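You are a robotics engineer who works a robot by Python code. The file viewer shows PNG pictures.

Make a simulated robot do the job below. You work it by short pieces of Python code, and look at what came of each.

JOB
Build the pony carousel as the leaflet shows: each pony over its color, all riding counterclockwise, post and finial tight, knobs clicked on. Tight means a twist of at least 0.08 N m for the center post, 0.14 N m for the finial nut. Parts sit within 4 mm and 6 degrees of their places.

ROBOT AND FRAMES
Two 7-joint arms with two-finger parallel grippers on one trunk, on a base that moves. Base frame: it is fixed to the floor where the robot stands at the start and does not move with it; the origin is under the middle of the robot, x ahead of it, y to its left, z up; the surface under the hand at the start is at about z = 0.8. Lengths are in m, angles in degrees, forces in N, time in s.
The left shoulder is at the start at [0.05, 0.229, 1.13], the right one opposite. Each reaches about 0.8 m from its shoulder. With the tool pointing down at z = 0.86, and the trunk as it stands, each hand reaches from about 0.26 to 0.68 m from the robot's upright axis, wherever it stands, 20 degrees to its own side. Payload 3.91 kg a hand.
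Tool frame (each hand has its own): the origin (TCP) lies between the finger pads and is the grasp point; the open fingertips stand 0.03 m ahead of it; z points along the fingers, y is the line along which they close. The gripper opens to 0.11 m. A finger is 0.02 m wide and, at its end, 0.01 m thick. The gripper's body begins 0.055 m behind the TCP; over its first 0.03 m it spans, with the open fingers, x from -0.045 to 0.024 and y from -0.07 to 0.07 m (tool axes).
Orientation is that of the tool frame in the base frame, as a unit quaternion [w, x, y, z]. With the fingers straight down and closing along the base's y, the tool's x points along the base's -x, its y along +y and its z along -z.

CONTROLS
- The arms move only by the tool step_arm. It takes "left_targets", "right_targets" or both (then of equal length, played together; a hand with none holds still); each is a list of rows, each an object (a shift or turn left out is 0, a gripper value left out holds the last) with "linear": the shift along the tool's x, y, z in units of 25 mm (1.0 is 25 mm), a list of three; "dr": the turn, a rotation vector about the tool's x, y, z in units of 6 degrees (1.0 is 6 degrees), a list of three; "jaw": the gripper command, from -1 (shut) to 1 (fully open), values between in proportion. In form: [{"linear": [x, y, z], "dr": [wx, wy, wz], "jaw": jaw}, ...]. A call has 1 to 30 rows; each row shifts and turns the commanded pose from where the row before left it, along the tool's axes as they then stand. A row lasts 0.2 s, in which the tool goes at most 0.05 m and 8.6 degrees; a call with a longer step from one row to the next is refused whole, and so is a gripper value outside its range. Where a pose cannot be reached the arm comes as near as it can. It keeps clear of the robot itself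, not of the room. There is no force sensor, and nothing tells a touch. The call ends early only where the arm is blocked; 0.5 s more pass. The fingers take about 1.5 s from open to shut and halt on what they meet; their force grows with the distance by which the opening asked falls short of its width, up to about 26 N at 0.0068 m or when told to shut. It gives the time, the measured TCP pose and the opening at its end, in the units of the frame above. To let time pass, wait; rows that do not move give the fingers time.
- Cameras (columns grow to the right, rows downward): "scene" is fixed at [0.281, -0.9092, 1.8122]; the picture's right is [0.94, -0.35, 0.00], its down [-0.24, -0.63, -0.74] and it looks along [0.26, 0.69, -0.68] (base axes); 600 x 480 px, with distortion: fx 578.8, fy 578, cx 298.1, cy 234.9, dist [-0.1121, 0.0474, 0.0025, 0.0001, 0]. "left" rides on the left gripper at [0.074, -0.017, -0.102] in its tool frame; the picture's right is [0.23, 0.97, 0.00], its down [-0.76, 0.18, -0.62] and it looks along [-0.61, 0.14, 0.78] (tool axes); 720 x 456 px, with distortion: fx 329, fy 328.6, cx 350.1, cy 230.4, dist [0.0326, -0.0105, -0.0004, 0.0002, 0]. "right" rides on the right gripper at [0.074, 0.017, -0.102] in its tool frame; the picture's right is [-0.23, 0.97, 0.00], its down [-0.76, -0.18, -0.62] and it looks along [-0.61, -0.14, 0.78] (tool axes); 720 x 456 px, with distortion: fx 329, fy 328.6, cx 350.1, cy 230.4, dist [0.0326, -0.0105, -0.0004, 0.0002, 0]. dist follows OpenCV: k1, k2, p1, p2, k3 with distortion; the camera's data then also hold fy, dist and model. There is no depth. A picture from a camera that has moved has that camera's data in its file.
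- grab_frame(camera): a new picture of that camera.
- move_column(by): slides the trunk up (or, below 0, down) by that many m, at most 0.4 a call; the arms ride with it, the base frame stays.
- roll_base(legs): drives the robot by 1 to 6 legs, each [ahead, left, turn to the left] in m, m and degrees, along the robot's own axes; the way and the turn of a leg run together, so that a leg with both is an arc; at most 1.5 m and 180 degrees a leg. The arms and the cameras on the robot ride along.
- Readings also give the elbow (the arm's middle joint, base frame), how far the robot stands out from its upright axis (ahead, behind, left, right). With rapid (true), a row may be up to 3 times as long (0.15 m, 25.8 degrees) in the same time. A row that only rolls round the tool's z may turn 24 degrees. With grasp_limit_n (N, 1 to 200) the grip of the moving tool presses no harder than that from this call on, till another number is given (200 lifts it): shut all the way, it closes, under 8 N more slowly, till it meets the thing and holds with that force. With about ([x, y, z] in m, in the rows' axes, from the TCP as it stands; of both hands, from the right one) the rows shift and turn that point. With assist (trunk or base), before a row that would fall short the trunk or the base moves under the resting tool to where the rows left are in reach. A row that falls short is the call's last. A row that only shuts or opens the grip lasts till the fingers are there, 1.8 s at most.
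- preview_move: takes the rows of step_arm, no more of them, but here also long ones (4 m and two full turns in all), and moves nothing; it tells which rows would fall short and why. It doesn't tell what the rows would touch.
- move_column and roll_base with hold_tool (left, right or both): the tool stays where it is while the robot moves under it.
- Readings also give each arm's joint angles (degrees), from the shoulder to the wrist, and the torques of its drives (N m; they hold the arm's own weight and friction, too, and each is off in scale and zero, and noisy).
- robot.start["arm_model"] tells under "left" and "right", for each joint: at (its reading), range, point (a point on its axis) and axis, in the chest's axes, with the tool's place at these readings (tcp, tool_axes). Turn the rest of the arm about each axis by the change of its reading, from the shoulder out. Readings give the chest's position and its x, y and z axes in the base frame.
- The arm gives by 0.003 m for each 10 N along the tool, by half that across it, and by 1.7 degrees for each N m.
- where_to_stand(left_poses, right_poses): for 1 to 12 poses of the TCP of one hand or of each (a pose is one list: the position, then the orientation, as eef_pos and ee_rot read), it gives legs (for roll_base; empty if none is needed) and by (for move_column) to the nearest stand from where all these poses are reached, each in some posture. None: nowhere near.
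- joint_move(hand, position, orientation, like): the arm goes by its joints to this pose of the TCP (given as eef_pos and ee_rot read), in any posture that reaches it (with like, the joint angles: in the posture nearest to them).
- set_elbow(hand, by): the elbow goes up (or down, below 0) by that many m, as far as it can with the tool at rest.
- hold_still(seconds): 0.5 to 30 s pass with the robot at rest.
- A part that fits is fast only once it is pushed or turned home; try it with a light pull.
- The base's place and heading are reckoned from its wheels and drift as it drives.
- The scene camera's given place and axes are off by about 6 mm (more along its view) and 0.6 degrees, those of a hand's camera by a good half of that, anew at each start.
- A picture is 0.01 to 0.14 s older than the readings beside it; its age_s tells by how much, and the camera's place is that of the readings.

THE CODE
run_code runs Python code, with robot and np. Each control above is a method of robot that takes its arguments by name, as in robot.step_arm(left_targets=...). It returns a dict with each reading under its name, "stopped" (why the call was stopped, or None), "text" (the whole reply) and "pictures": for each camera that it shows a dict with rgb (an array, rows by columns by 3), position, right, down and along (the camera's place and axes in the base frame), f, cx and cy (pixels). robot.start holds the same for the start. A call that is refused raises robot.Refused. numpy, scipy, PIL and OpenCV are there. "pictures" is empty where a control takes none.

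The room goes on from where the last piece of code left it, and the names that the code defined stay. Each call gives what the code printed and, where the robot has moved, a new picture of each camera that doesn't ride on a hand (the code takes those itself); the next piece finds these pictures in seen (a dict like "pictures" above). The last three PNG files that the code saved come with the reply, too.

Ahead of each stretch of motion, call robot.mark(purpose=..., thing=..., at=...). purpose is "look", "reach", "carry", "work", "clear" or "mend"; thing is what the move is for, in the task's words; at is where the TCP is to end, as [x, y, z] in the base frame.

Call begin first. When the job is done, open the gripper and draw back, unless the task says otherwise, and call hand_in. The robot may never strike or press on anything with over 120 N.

Request:
begin()

```text
The code runs in /workdir/runs/start0.
time: 0.0
left_eef_pos: [0.4855, 0.3193, 1.0987]
left_ee_rot: [-0.001, -0.001, 1.0, 0.0]
left_finger_gap: 0.11
left_joint angles: [102.3, 52.8, -78.8, 86.3, -83.4, 111.3, -144.4]
left_joint torques: [13.25, -1.59, 5.72, -0.28, -0.05, 0.08, 0.0]
left_elbow: [0.248, 0.4657, 1.176]
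right_eef_pos: [0.4919, -0.0927, 1.115]
right_ee_rot: [-0.001, 0.001, 1.0, -0.001]
right_finger_gap: 0.11
right_joint angles: [99.0, 21.1, -70.6, 79.6, -85.3, 113.6, -119.0]
right_joint torques: [13.07, 0.68, 6.68, -0.8, 0.04, -0.04, 0.03]
right_elbow: [0.3418, -0.324, 1.1805]
trunk travel left (down, up): [-0.35, 0.153]
robot x, y, heading: [-0.0024, -0.001, 0.0]
stands out: [0.538, 0.295, 0.53, 0.394]
chest position: [0.0003, 0.0, 1.1304]
chest axes: [[1.0, 0.0, 0.0], [0.0, 1.0, 0.0], [0.0, 0.0, 1.0]]
at 0 s; pictures: scene
```

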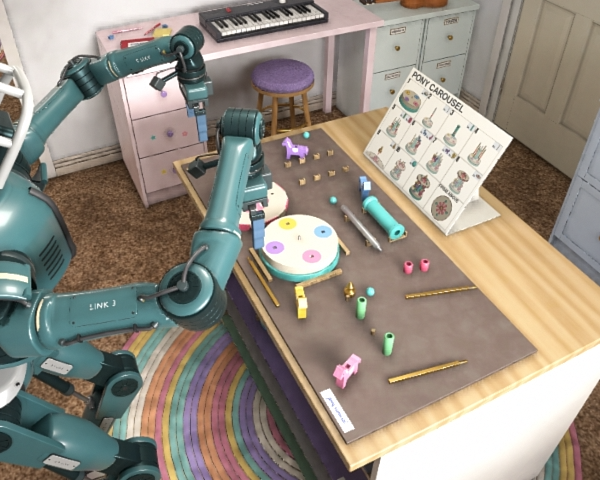

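```python
from PIL import Image
import cv2, json
print({k:(v if k not in('pictures','arm_model') else '...') for k,v in robot.start.items()})
print(robot.start['arm_model'])
P={}
for c in ['scene','left','right']:
    r=robot.grab_frame(camera=c)
    p=r['pictures'][c]; P[c]=p
    print(c,{k:v for k,v in p.items() if k!='rgb'})
    im=Image.fromarray(p['rgb']); im=im.resize((im.width*2,im.height*2),Image.LANCZOS); im.save(c+'0.png')
```

```text
{'stopped': None, 'text': 'time: 0.0\nleft_eef_pos: [0.4855, 0.3193, 1.0987]\nleft_ee_rot: [-0.001, -0.001, 1.0, 0.0]\nleft_finger_gap: 0.11\nleft_joint angles: [102.3, 52.8, -78.8, 86.3, -83.4, 111.3, -144.4]\nleft_joint torques: [13.25, -1.59, 5.72, -0.28, -0.05, 0.08, 0.0]\nleft_elbow: [0.248, 0.4657, 1.176]\nright_eef_pos: [0.4919, -0.0927, 1.115]\nright_ee_rot: [-0.001, 0.001, 1.0, -0.001]\nright_finger_gap: 0.11\nright_joint angles: [99.0, 21.1, -70.6, 79.6, -85.3, 113.6, -119.0]\nright_joint torques: [13.07, 0.68, 6.68, -0.8, 0.04, -0.04, 0.03]\nright_elbow: [0.3418, -0.324, 1.1805]\ntrunk travel left (down, up): [-0.35, 0.153]\nrobot x, y, heading: [-0.0024, -0.001, 0.0]\nstands out: [0.538, 0.295, 0.53, 0.394]\nchest position: [0.0003, 0.0, 1.1304]\nchest axes: [[1.0, 0.0, 0.0], [0.0, 1.0, 0.0], [0.0, 0.0, 1.0]]', 'time': 0.0, 'left_eef_pos': [0.4855, 0.3193, 1.0987], 'left_ee_rot': [-0.001, -0.001, 1.0, 0.0], 'left_finger_gap': 0.11, 'left_joint angles': [102.3, 52.8, -78.8, 86.3, -83.4, 111.3, -144.4], 'left_joint torques': [13.25, -1.59, 5.72, -0.28, -0.05, 0.08, 0.0], 'left_elbow': [0.248, 0.4657, 1.176], 'right_eef_pos': [0.4919, -0.0927, 1.115], 'right_ee_rot': [-0.001, 0.001, 1.0, -0.001], 'right_finger_gap': 0.11, 'right_joint angles': [99.0, 21.1, -70.6, 79.6, -85.3, 113.6, -119.0], 'right_joint torques': [13.07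, 0.68, 6.68, -0.8, 0.04, -0.04, 0.03], 'right_elbow': [0.3418, -0.324, 1.1805], 'trunk travel left (down, up)': [-0.35, 0.153], 'robot x, y, heading': [-0.0024, -0.001, 0.0], 'stands out': [0.538, 0.295, 0.53, 0.394], 'chest position': [0.0003, 0.0, 1.1304], 'chest axes': [[1.0, 0.0, 0.0], [0.0, 1.0, 0.0], [0.0, 0.0, 1.0]], 'pictures': '...', 'arm_model': '...'}
{'left': {'at': [102.35, 52.8, -78.83, 86.33, -83.44, 111.34, -144.44], 'range': [[-66.0, 170.0], [-23.0, 147.0], [-147.0, 147.0], [2.0, 144.0], [-164.0, 164.0], [-115.0, 115.0], [-172.0, 172.0]], 'point': [[0.05, 0.1646, 0.0], [0.05, 0.229, 0.0], [0.1049, 0.3031, 0.012], [0.2475, 0.4641, 0.0472], [0.3312, 0.4288, 0.0843], [0.4859, 0.3185, 0.1585], [0.4859, 0.3185, 0.1035]], 'axis': [[0.0, -1.0, 0.0], [-0.2138, 0.0, 0.9769], [-0.5906, -0.7966, -0.1293], [0.3605, -0.1171, -0.9254], [-0.7583, 0.5409, -0.3639], [0.5807, 0.8141, -0.0002], [0.0001, 0.0002, 1.0]], 'slides': [False, False, False, False, False, False, False], 'tcp': [0.4859, 0.3184, -0.0315], 'tool_axes': [[-1.0, -0.001, 0.0001], [-0.001, 1.0, -0.0002], [-0.0001, -0.0002, -1.0]]}, 'right': {'at': [98.99, 21.07, -70.63, 79.62, -85.33, 113.64, -119.04], 'range': [[-66.0, 170.0], [-23.0, 147.0], [-147.0, 147.0], [2.0, 144.0], [-164.0, 164.0], [-115.0, 115.0], [-172.0, 172.0]], 'point': [[0.05, -0.1646, 0.0], [0.05, -0.229, 0.0], [0.1357, -0.2624, 0.0136], [0.3414, -0.3228, 0.0528], [0.4012, -0.2562, 0.0928], [0.4919, -0.0928, 0.1745], [0.4919, -0.0928, 0.1195]], 'axis': [[0.0, -1.0, 0.0], [0.1562, 0.0, -0.9877], [0.9217, -0.3595, 0.1457], [-0.2652, -0.3096, 0.9132], [0.4446, 0.8011, 0.4007], [-0.8743, 0.4853, -0.0002], [0.0, -0.0003, -1.0]], 'slides': [False, False, False, False, False, False, False], 'tcp': [0.4919, -0.0928, -0.0155], 'tool_axes': [[-1.0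, -0.0001, 0.0], [-0.0001, 1.0, -0.0003], [0.0, -0.0003, -1.0]]}}
scene {'position': array([ 0.281 , -0.9092,  1.8122]), 'right': array([ 0.9355, -0.3533,  0.    ]), 'down': array([-0.2393, -0.6336, -0.7357]), 'along': array([ 0.26  ,  0.6883, -0.6773]), 'f': 578.8, 'cx': 298.1, 'cy': 234.9, 'fy': 578.0, 'dist': array([-1.121e-01,  4.740e-02,  2.500e-03,  1.000e-04,  0.000e+00]), 'model': 'radial', 'age_s': 0.082}
left {'position': array([0.4126, 0.3011, 1.2002]), 'right': array([-2.261e-01,  9.741e-01, -3.000e-04]), 'down': array([0.7618, 0.177 , 0.6232]), 'along': array([ 0.6071,  0.1407, -0.7821]), 'f': 329.0, 'cx': 350.1, 'cy': 230.4, 'fy': 328.6, 'dist': array([ 0.0326, -0.0105, -0.0004,  0.0002,  0.    ]), 'model': 'radial', 'age_s': 0.096}
right {'position': array([ 0.42  , -0.0741,  1.2165]), 'right': array([2.282e-01, 9.736e-01, 7.000e-04]), 'down': array([ 0.761 , -0.1788,  0.6236]), 'along': array([ 0.6072, -0.1418, -0.7818]), 'f': 329.0, 'cx': 350.1, 'cy': 230.4, 'fy': 328.6, 'dist': array([ 0.0326, -0.0105, -0.0004,  0.0002,  0.    ]), 'model': 'radial', 'age_s': 0.095}
at 0 s; pictures: scene0.png, left0.png, right0.png
```

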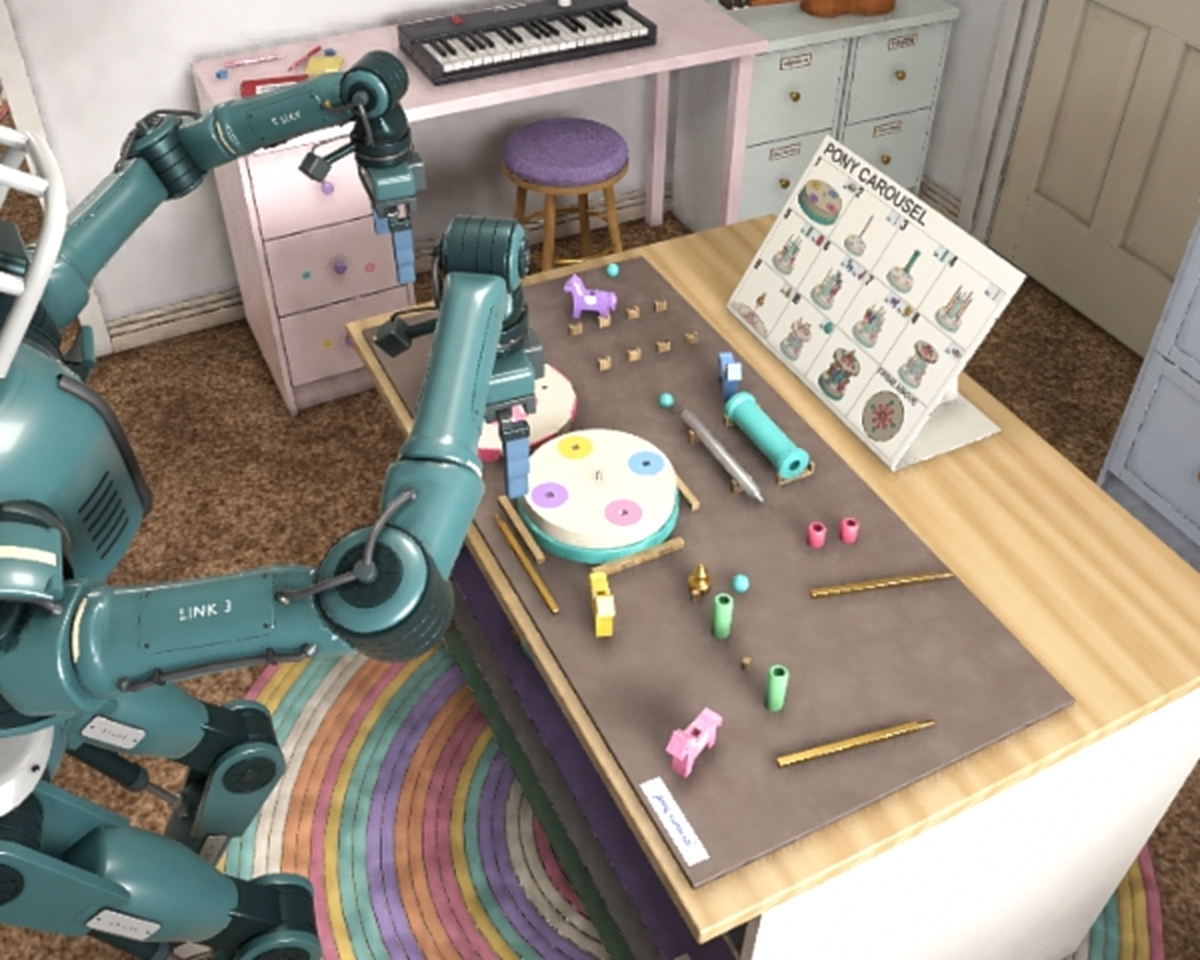

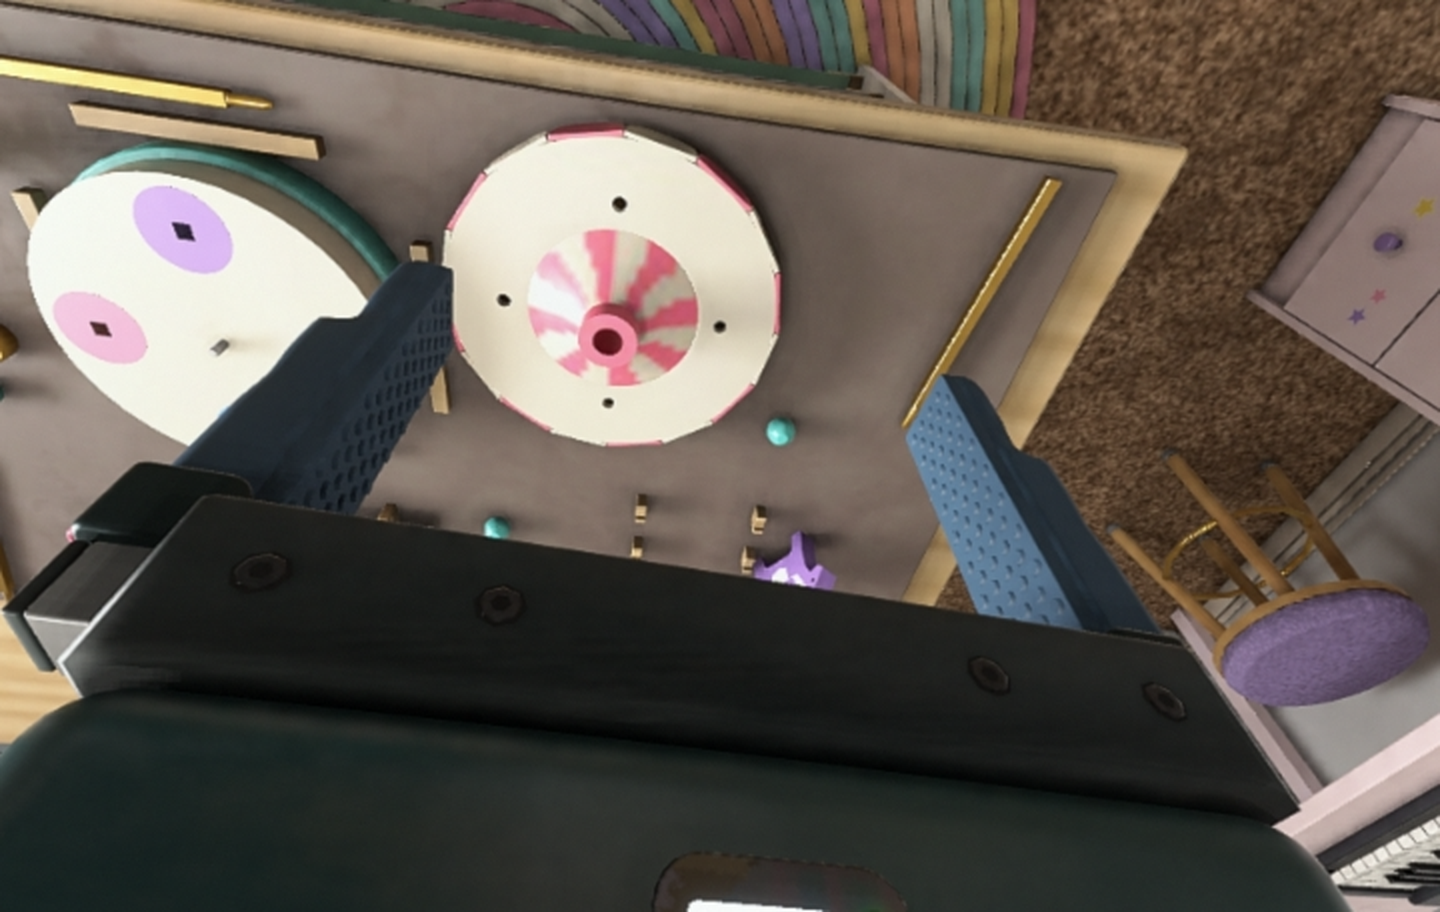

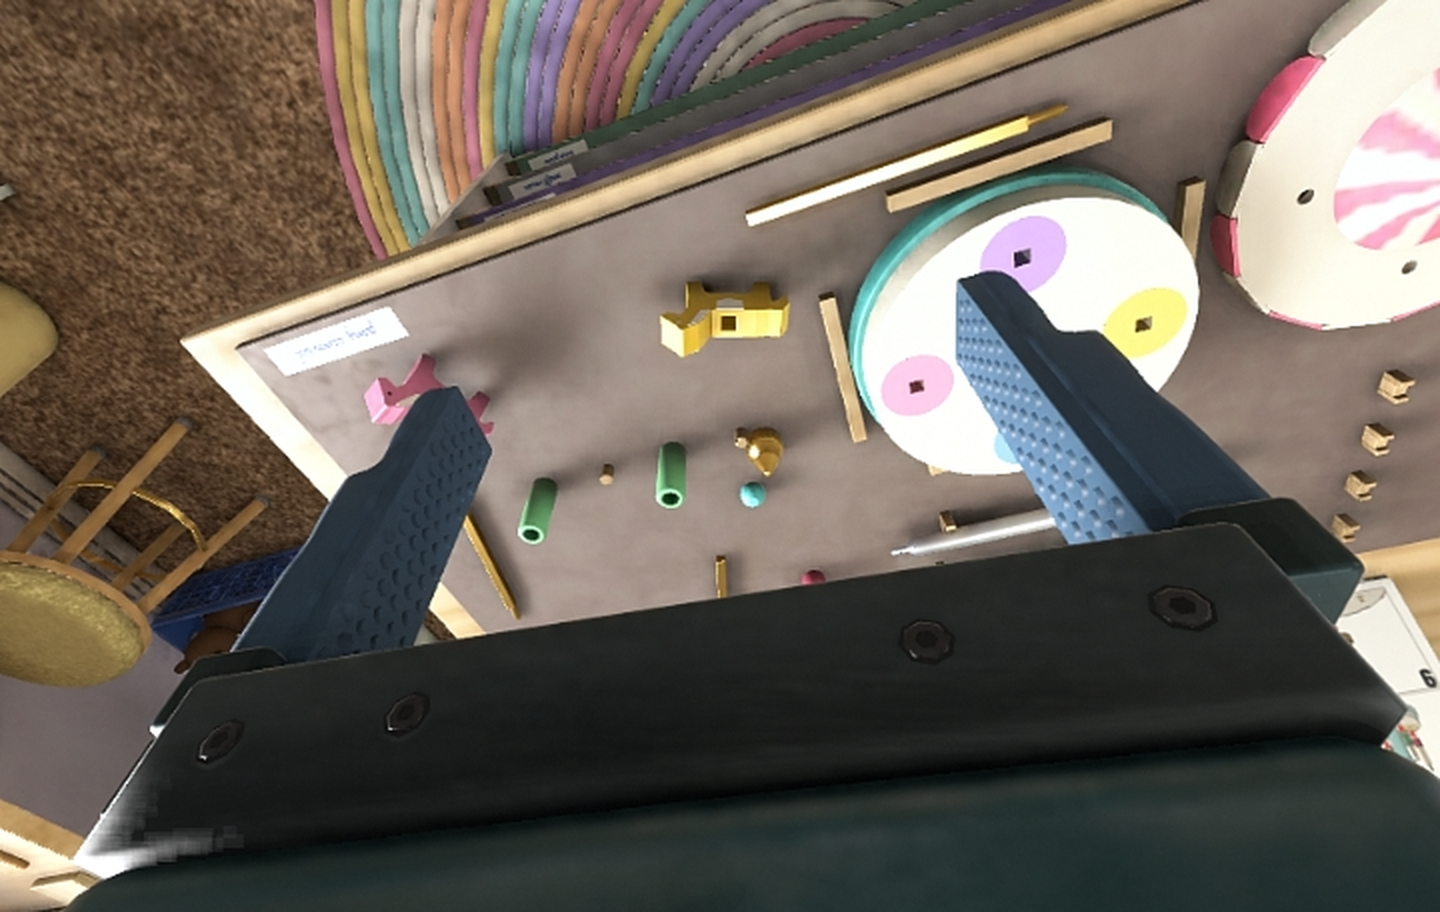

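```python
def stack(c,n=8):
    ims=[]
    for i in range(n):
        p=robot.grab_frame(camera=c)['pictures'][c]; ims.append(p['rgb'].astype(np.float32))
    q=dict(p); q['rgb']=np.clip(np.mean(ims,0),0,255).astype(np.uint8); return q
def crop(p,box,s,name):
    im=Image.fromarray(p['rgb'] if isinstance(p,dict) else p).crop(box); im=im.resize((int(im.width*s),int(im.height*s)),Image.BICUBIC); im.save(name)
S0=stack('scene')
crop(S0,(355,60,520,245),6,'a.png')
crop(S0,(230,120,450,300),6,'b.png')
crop(S0,(230,240,500,420),5,'c.png')
```

```text
at 0 s; pictures: a.png, b.png, c.png
```

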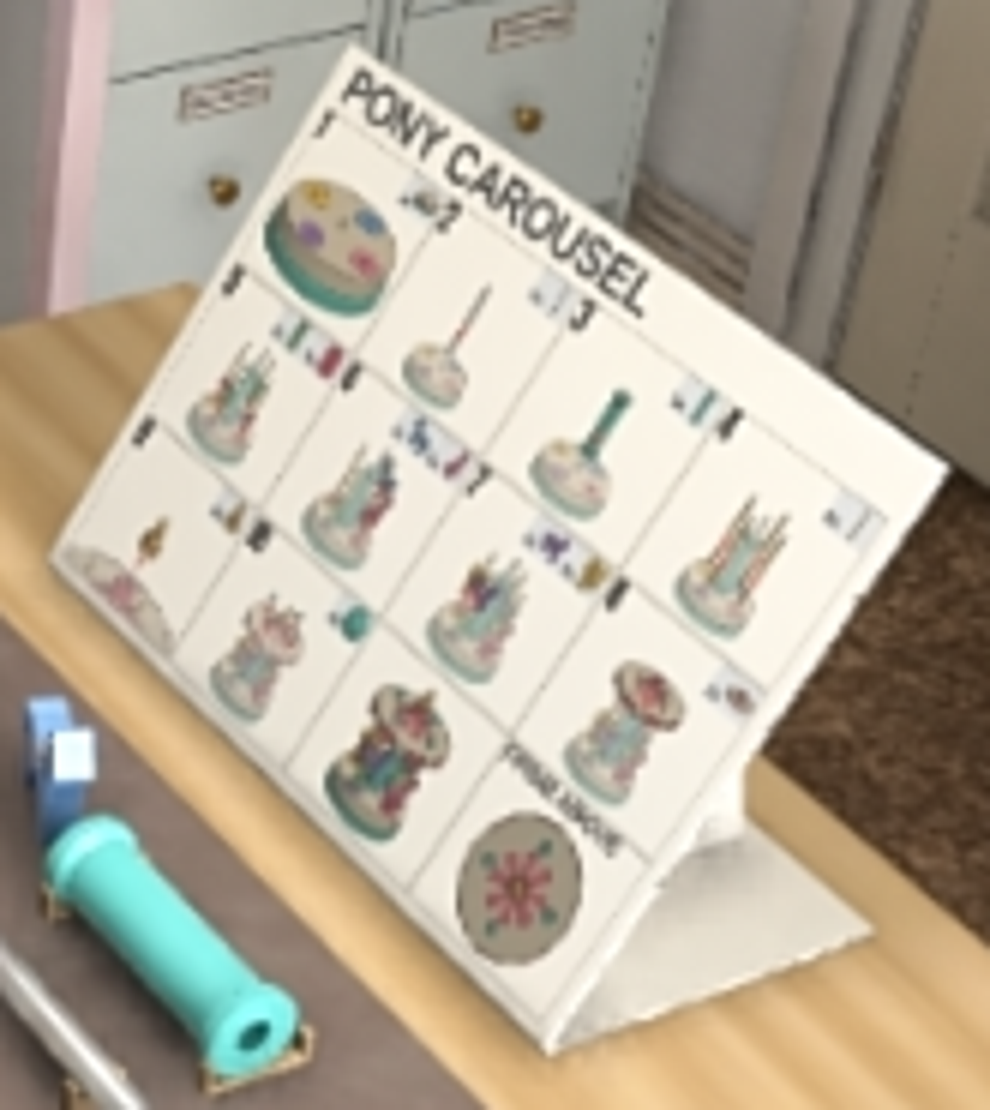

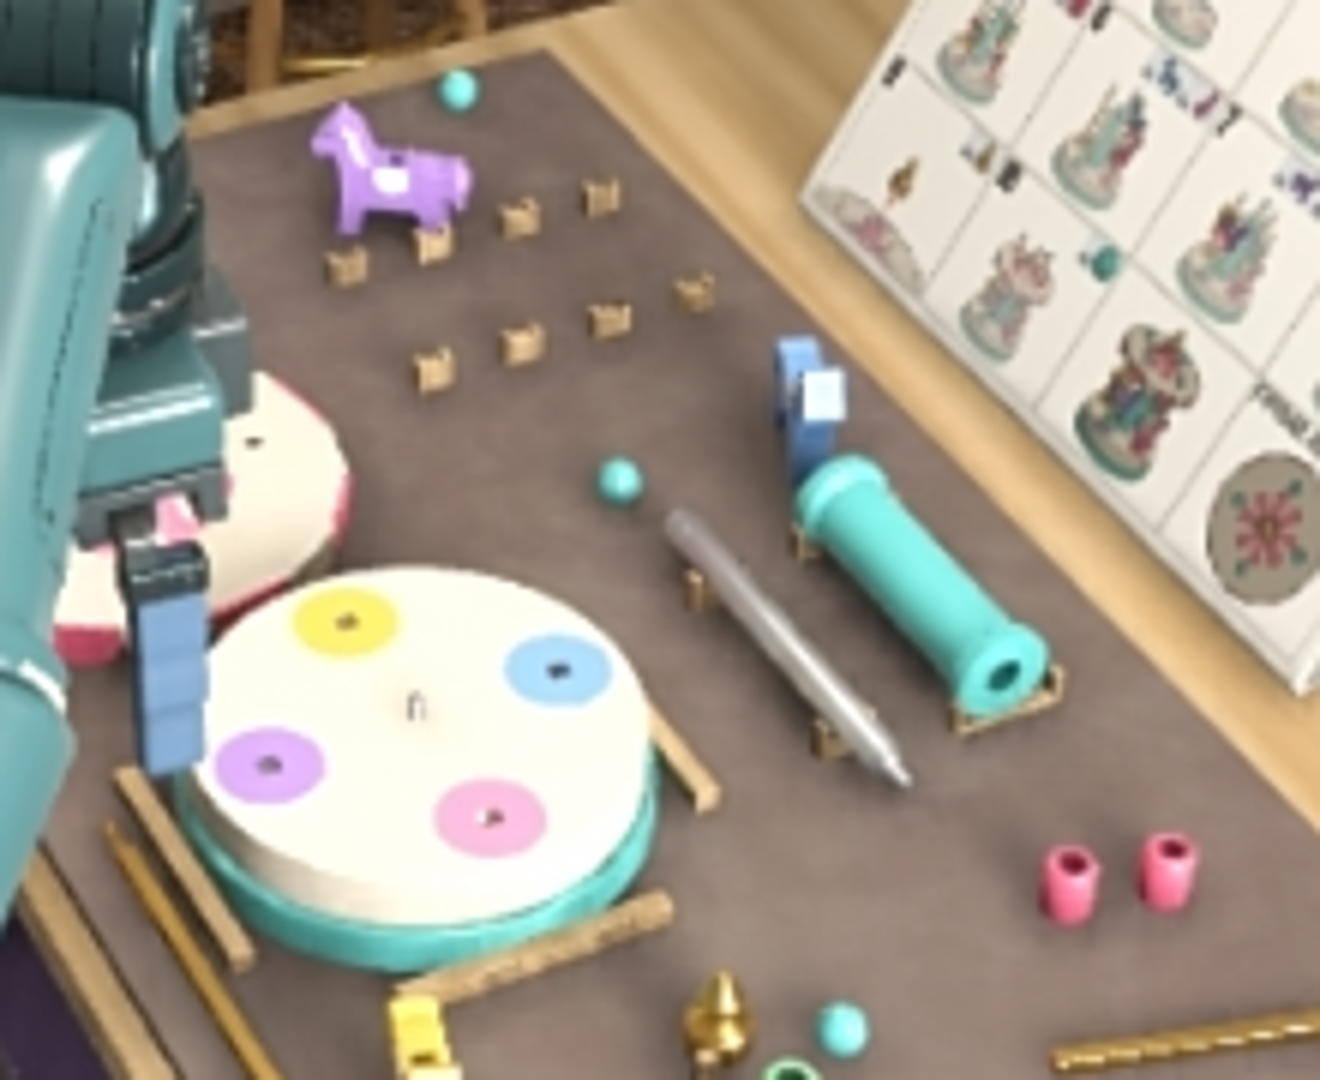

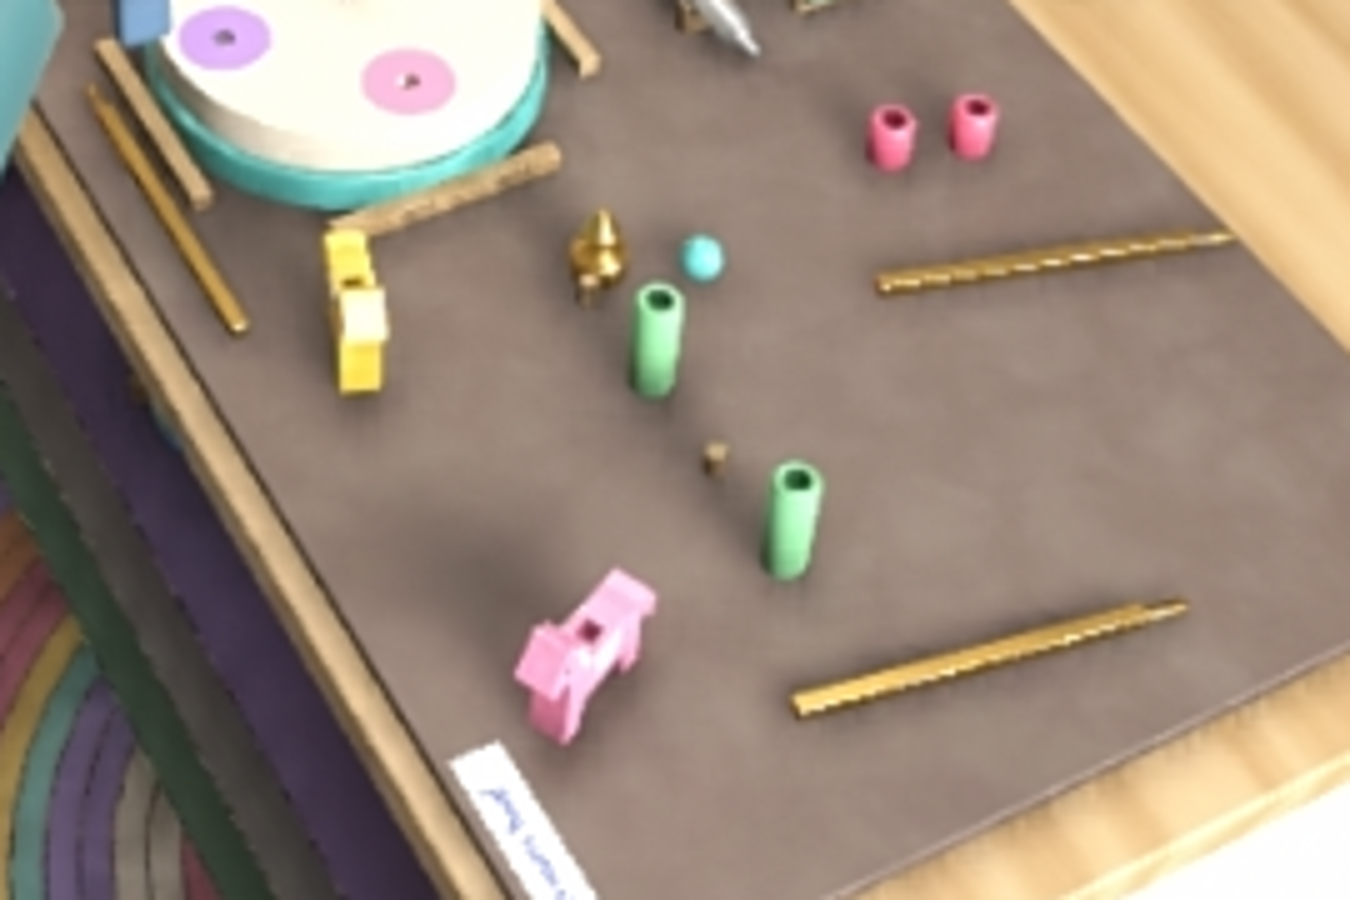

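```python
lib = r'''
import numpy as np, cv2, pickle
from PIL import Image, ImageDraw
from scipy.spatial.transform import Rotation as Rot
np.set_printoptions(precision=4,suppress=True,linewidth=160)
def Kof(p): return np.array([[p['f'],0,p['cx']],[0,p['fy'],p['cy']],[0,0,1.]])
def Rc(p):
    M=np.array([p['right'],p['down'],p['along']]).T
    U,_,Vt=np.linalg.svd(M); return U@Vt
def ray(p,uv):
    n=cv2.undistortPointsIter(np.array(uv,float).reshape(-1,1,2),Kof(p),np.array(p['dist']),None,None,(3,50,1e-9)).reshape(-1,2)
    d=(Rc(p)@np.c_[n,np.ones(len(n))].T).T; d/=np.linalg.norm(d,axis=1)[:,None]
    return d[0] if np.ndim(uv)==1 else d
def onz(p,uv,z):
    d=ray(p,uv); o=np.array(p['position'])
    return o+d*((z-o[2])/d[...,2])[...,None]
def onplane(p,uv,pt,n):
    d=ray(p,uv); o=np.array(p['position']); n=np.array(n,float)
    return o+d*(((np.array(pt)-o)@n)/(d@n))[...,None]
def proj(p,X):
    X=np.array(X,float); c=(X.reshape(-1,3)-p['position'])@Rc(p)
    x=c[:,0]/c[:,2]; y=c[:,1]/c[:,2]; k1,k2,p1,p2,k3=p['dist']; r2=x*x+y*y
    g=1+k1*r2+k2*r2*r2+k3*r2**3
    u=p['f']*(x*g+2*p1*x*y+p2*(r2+2*x*x))+p['cx']; v=p['fy']*(y*g+p1*(r2+2*y*y)+2*p2*x*y)+p['cy']
    o=np.c_[u,v]; return o[0] if X.ndim==1 else o
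def tri(obs):
    A=np.zeros((3,3)); b=np.zeros(3)
    for p,uv in obs:
        d=ray(p,uv); M=np.eye(3)-np.outer(d,d); A+=M; b+=M@p['position']
    X=np.linalg.solve(A,b)
    return X,[np.round(proj(p,X)-uv,1) for p,uv in obs]
def zoom(p,box,s,name,pts=None,lines=None,grid=True,gamma=1.0):
    """crop with labelled ticks in original pixel coordinates"""
    rgb=p['rgb'] if isinstance(p,dict) else p
    if gamma!=1: rgb=(255*(rgb/255.)**gamma).astype(np.uint8)
    box=[int(round(b)) for b in box]
    im=Image.fromarray(rgb).crop(box); im=im.resize((int(im.width*s),int(im.height*s)),Image.BICUBIC)
    d=ImageDraw.Draw(im); f=lambda u,v:((u-box[0]+.5)*s-.5,(v-box[1]+.5)*s-.5)
    if grid:
        st=5 if s>=10 else 10 if s>=4 else 20 if s>=2.5 else 50
        for u in range((box[0]//st+1)*st,box[2],st):
            x,_=f(u,0); d.line([x,0,x,7],fill=(255,255,0)); d.text((x-8,8),str(u),fill=(255,255,0))
        for v in range((box[1]//st+1)*st,box[3],st):
            _,y=f(0,v); d.line([0,y,7,y],fill=(255,255,0)); d.text((9,y-5),str(v),fill=(255,255,0))
    if pts is not None:
        for q in np.array(pts).reshape(-1,2):
            x,y=f(*q); d.line([x-5,y,x+5,y],fill=(255,0,0)); d.line([x,y-5,x,y+5],fill=(255,0,0))
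    if lines is not None:
        for L in lines:
            d.line([f(*q) for q in L],fill=(255,0,0))
    if name: im.save(name)
    return im
def tile(ims,name,cols=None):
    cols=cols or len(ims); w=max(i.width for i in ims); h=max(i.height for i in ims); rows=(len(ims)+cols-1)//cols
    o=Image.new('RGB',(w*cols,h*rows))
    for k,i in enumerate(ims): o.paste(i,((k%cols)*w,(k//cols)*h))
    o.save(name)
def circ(c,r,n=48,ax=(0,0,1)):
    ax=np.array(ax,float); ax/=np.linalg.norm(ax); a=np.cross(ax,[1,0,0] if abs(ax[0])<.9 else [0,1,0]); a/=np.linalg.norm(a); b=np.cross(ax,a)
    t=np.linspace(0,2*np.pi,n+1); return np.array(c)+r*(np.outer(np.cos(t),a)+np.outer(np.sin(t),b))
def q2R(q): return Rot.from_quat([q[1],q[2],q[3],q[0]]).as_matrix()
def R2q(R):
    q=Rot.from_matrix(R).as_quat(); return [float(q[3]),float(q[0]),float(q[1]),float(q[2])]
def Rz(a): return Rot.from_euler('z',a,degrees=True).as_matrix()
def Ry(a): return Rot.from_euler('y',a,degrees=True).as_matrix()
def Rx(a): return Rot.from_euler('x',a,degrees=True).as_matrix()
DOWN=np.diag([-1.,1,-1])
def ori(yaw,pitch=0,roll=0):
    """yaw about world z; pitch>0 leans the fingers forward (toward yaw direction) from straight down; roll about tool z"""
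    return Rz(yaw)@Ry(-pitch)@DOWN@Rz(roll)
def ortho(p,xr,yr,z,res=0.0005):
    xs=np.arange(xr[1],xr[0],-res); ys=np.arange(yr[1],yr[0],-res)
    X,Y=np.meshgrid(xs,ys,indexing='ij')
    uv=proj(p,np.c_[X.ravel(),Y.ravel(),np.full(X.size,z)]).reshape(*X.shape,2).astype(np.float32)
    im=Image.fromarray(cv2.remap(p['rgb'],uv[...,0],uv[...,1],cv2.INTER_CUBIC)); d=ImageDraw.Draw(im)
    st=0.05 if res>=0.0004 else 0.01
    for x in np.arange(np.ceil(xr[0]/st)*st,xr[1],st):
        r=(xr[1]-x)/res; d.line([0,r,8,r],fill=(255,255,0)); d.text((10,r-5),'%.2f'%x,fill=(255,255,0))
    for y in np.arange(np.ceil(yr[0]/st)*st,yr[1],st):
        r=(yr[1]-y)/res; d.line([r,0,r,8],fill=(255,255,0)); d.text((r-12,10),'%.2f'%y,fill=(255,255,0))
    return im
'''
open('lib.py','w').write(lib); exec(lib)
L0=stack('left'); R0=stack('right')
zoom(L0,(0,0,400,300),3.5,'a.png'); zoom(R0,(320,30,720,330),3.5,'b.png')
print('purple hole',tri([(L0,(91,115.3)),(R0,(510.8,128.3)),(S0,(274.5,247))]))
print('pink hole',tri([(L0,(50,164)),(R0,(458,193)),(S0,(311.5,255.8))]))
print('yellow hole',tri([(R0,(571.7,162)),(S0,(287.5,223.3))]))
print('pole tip',tri([(L0,(135.5,52)),(R0,(533,54))]))
print('rail',tri([(L0,(160.5,68)),(R0,(555,60))]))
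```

```text
purple hole (array([0.5944, 0.064 , 0.8464]), [array([ 1.6, -2.2]), array([-6.8, -6.4]), array([ 2.7, -4.3])])
pink hole (array([0.667 , 0.0042, 0.8469]), [array([ 1.2, -1.7]), array([-5.7, -6.2]), array([ 2.6, -4.6])])
yellow hole (array([0.6538, 0.1383, 0.8438]), [array([-6.7, -8. ]), array([ 2.2, -4.3])])
pole tip (array([0.5357, 0.1008, 0.8151]), [array([0.1, 3.7]), array([-0.1, -3.5])])
rail (array([0.5463, 0.124 , 0.8159]), [array([-0. ,  4.4]), array([-0. , -4.4])])
at 0 s; pictures: a.png, b.png
```

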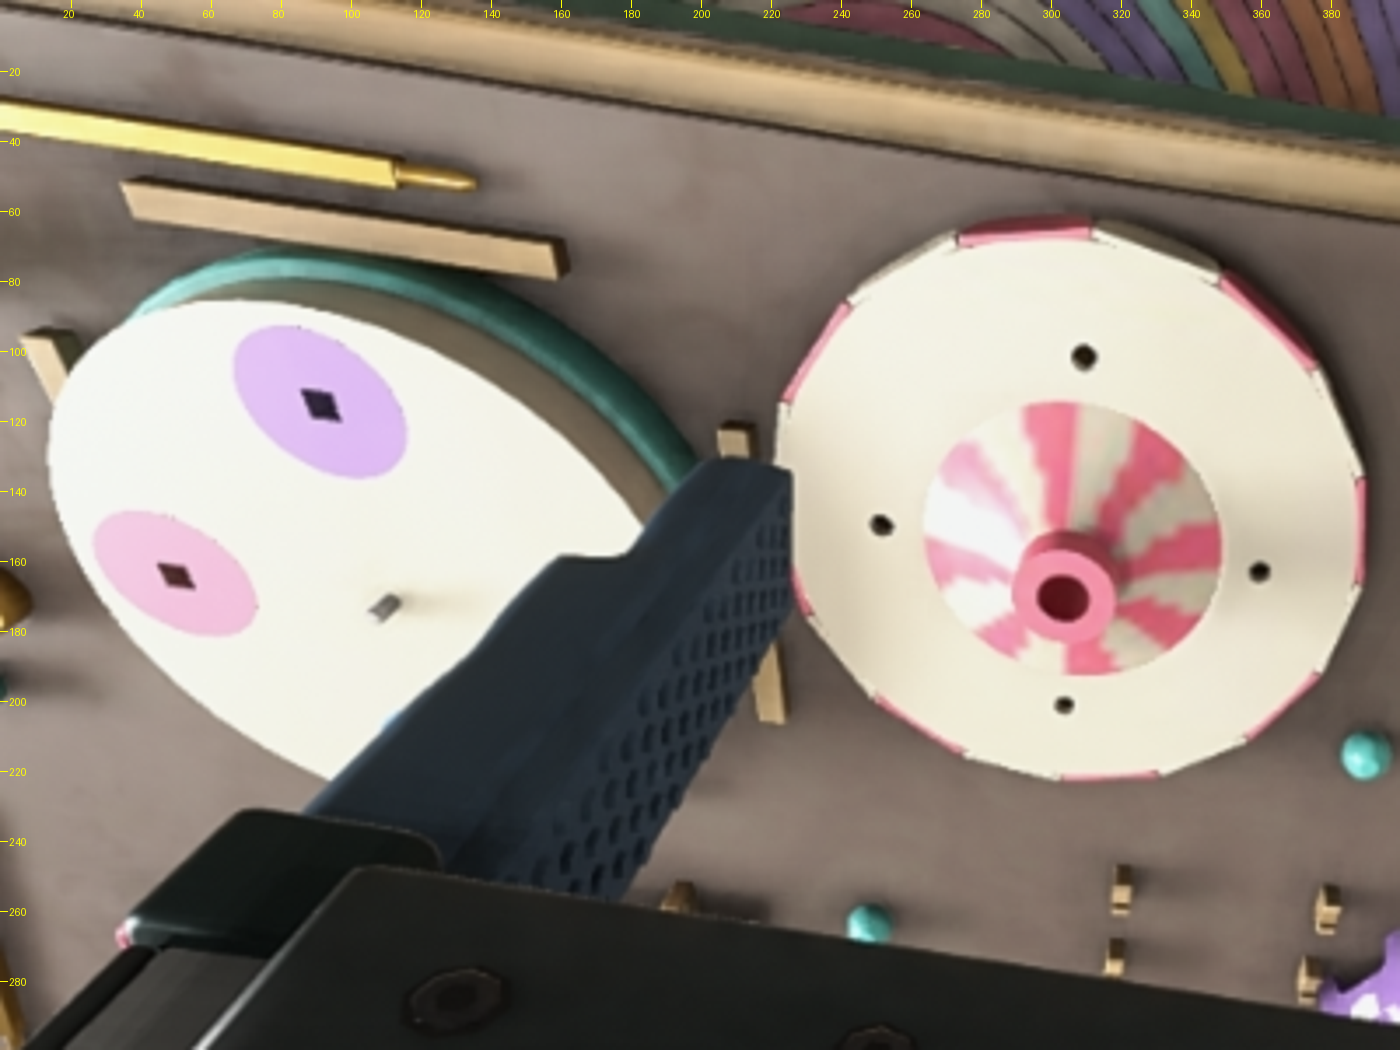

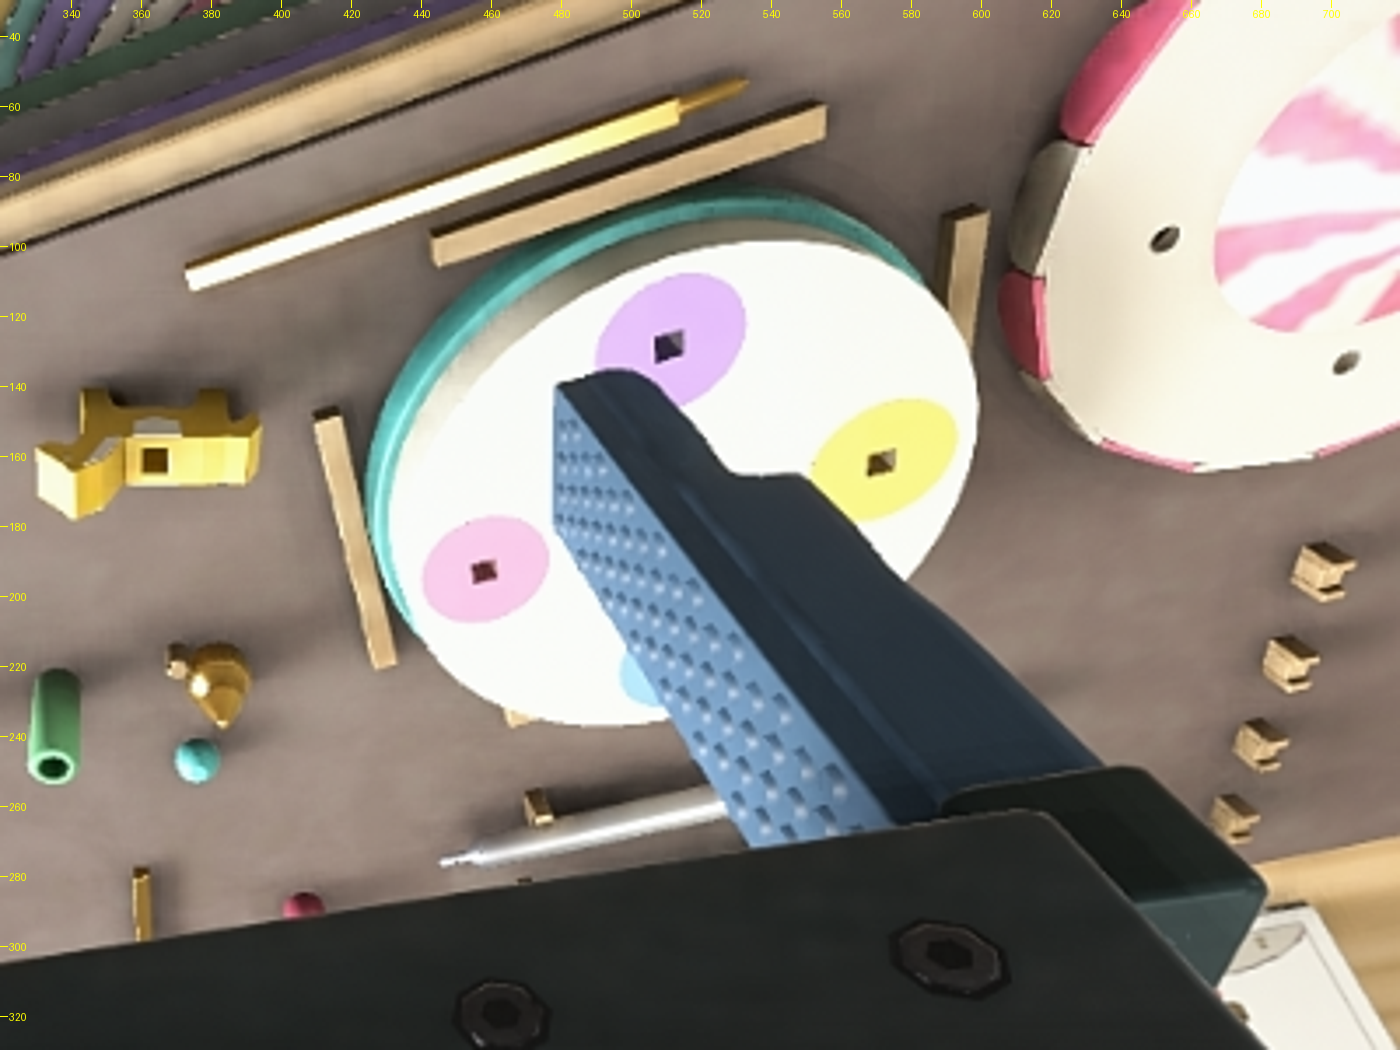

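```python
ortho(S0,(0.45,1.15),(-0.5,0.7),0.805,res=0.0008).save('a.png')
ortho(L0,(0.45,1.0),(-0.1,0.7),0.805,res=0.0006).save('b.png')
ortho(R0,(0.45,1.0),(-0.5,0.3),0.805,res=0.0006).save('c.png')
```

```text
at 0 s; pictures: a.png, b.png, c.png
```

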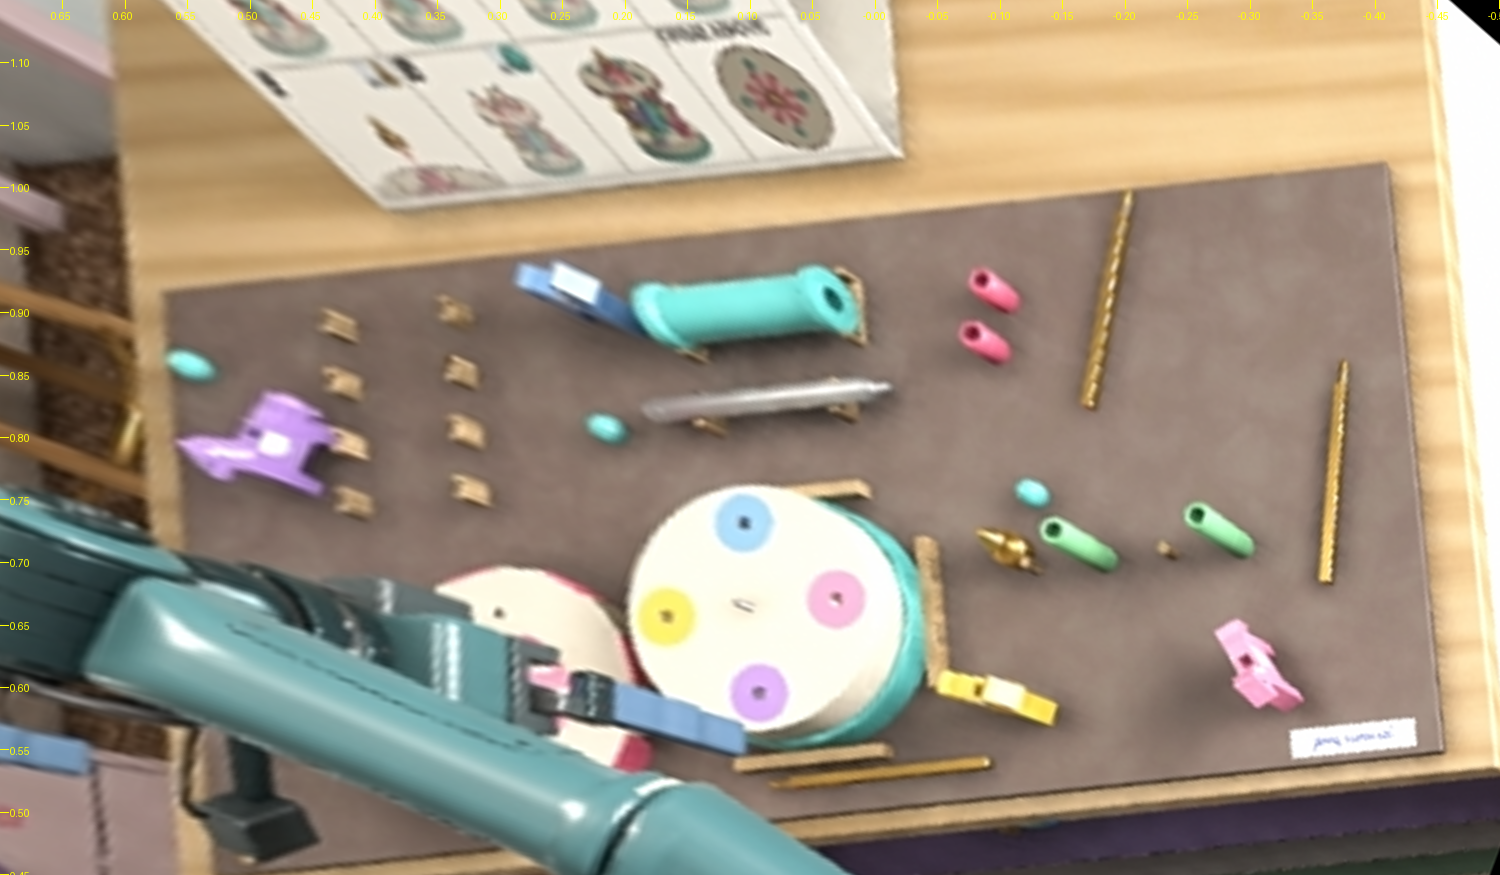

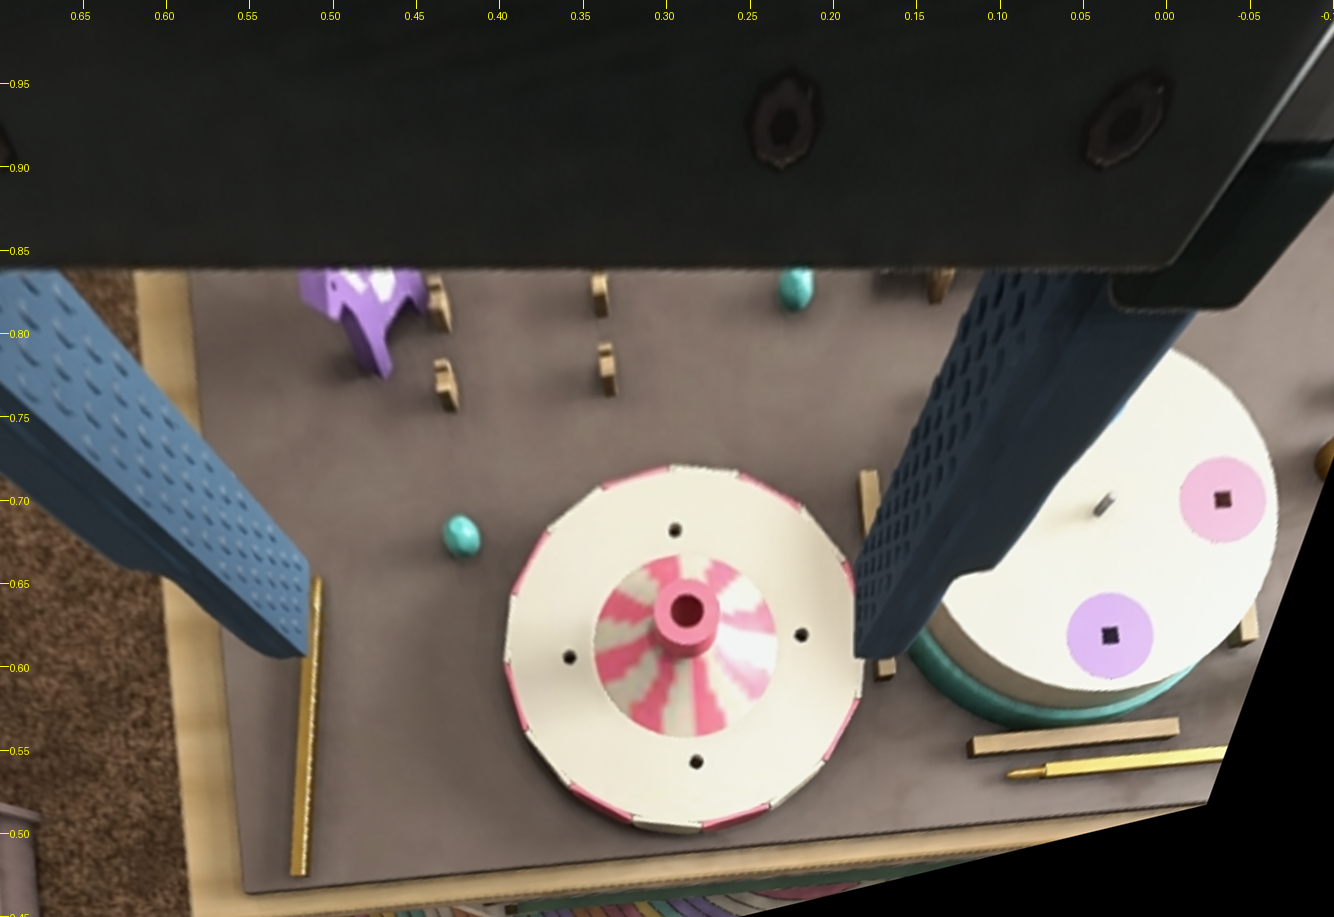

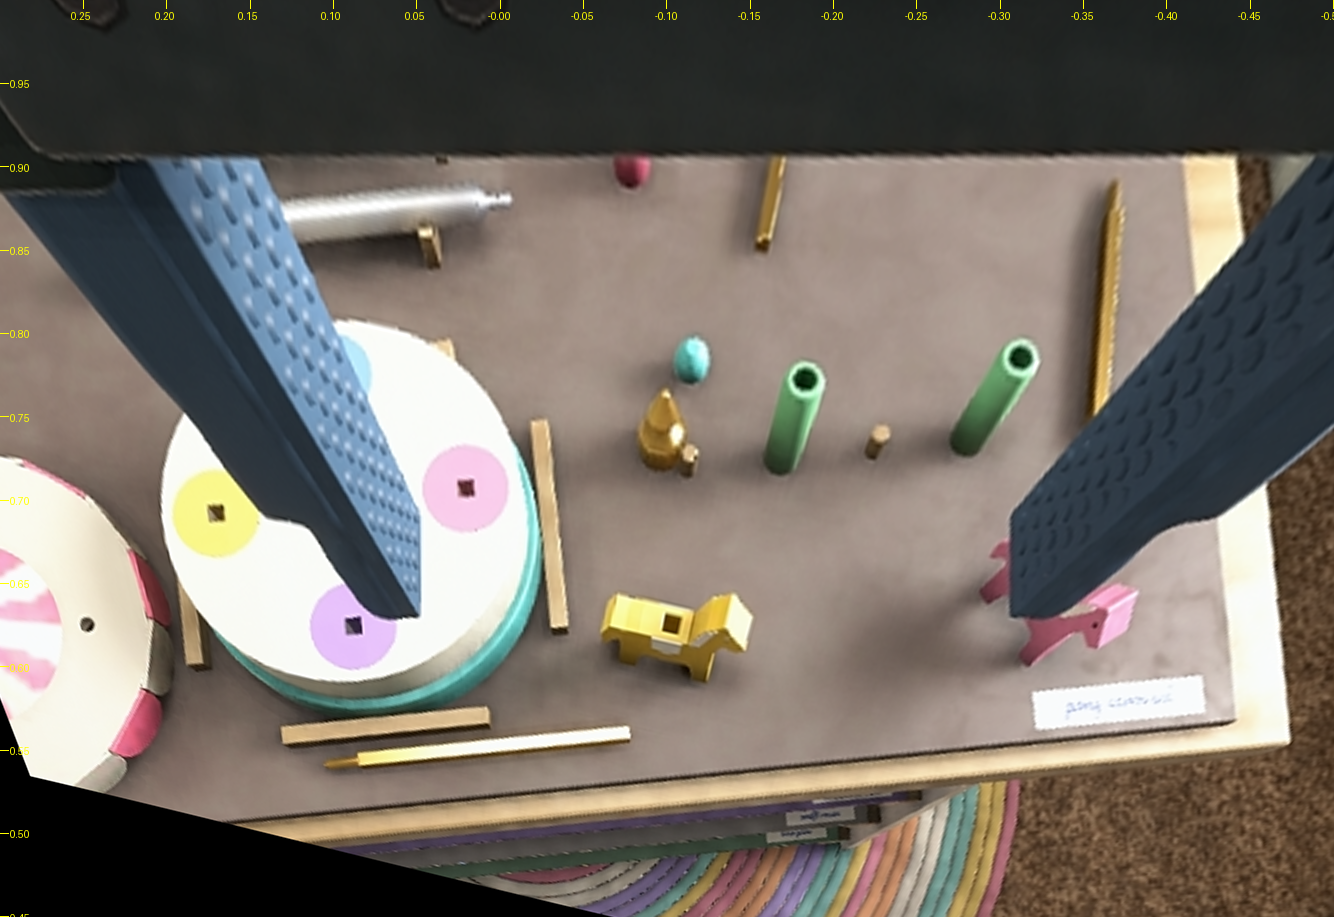

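```python
zoom(S0,(0,260,400,480),3.5,'a.png',gamma=0.7,lines=[proj(S0,[[x,y,0] for y in np.linspace(-0.35,0.35,15)]) for x in (0.2,0.3,0.4,0.5)]+[proj(S0,[[x,y,0] for x in np.linspace(0.1,0.5,15)]) for y in (-0.3,0,0.3)])
def P7(p,R): return [float(v) for v in p]+R2q(R)
print(robot.where_to_stand(left_poses=[P7((0.86,0.54,0.83),ori(20,0)),P7((0.8,0.47,0.85),ori(0)),P7((0.9,0.2,0.85),ori(0)),P7((0.66,0.07,1.06),ori(0))],right_poses=[P7((0.92,-0.09,0.83),ori(0)),P7((0.66,0.07,1.06),ori(0)),P7((0.75,-0.36,0.83),ori(0))]))
```

```text
{'stopped': None, 'text': 'legs: None\nby: None', 'legs': None, 'by': None, 'pictures': {}}
at 0 s; pictures: scene, a.png
```

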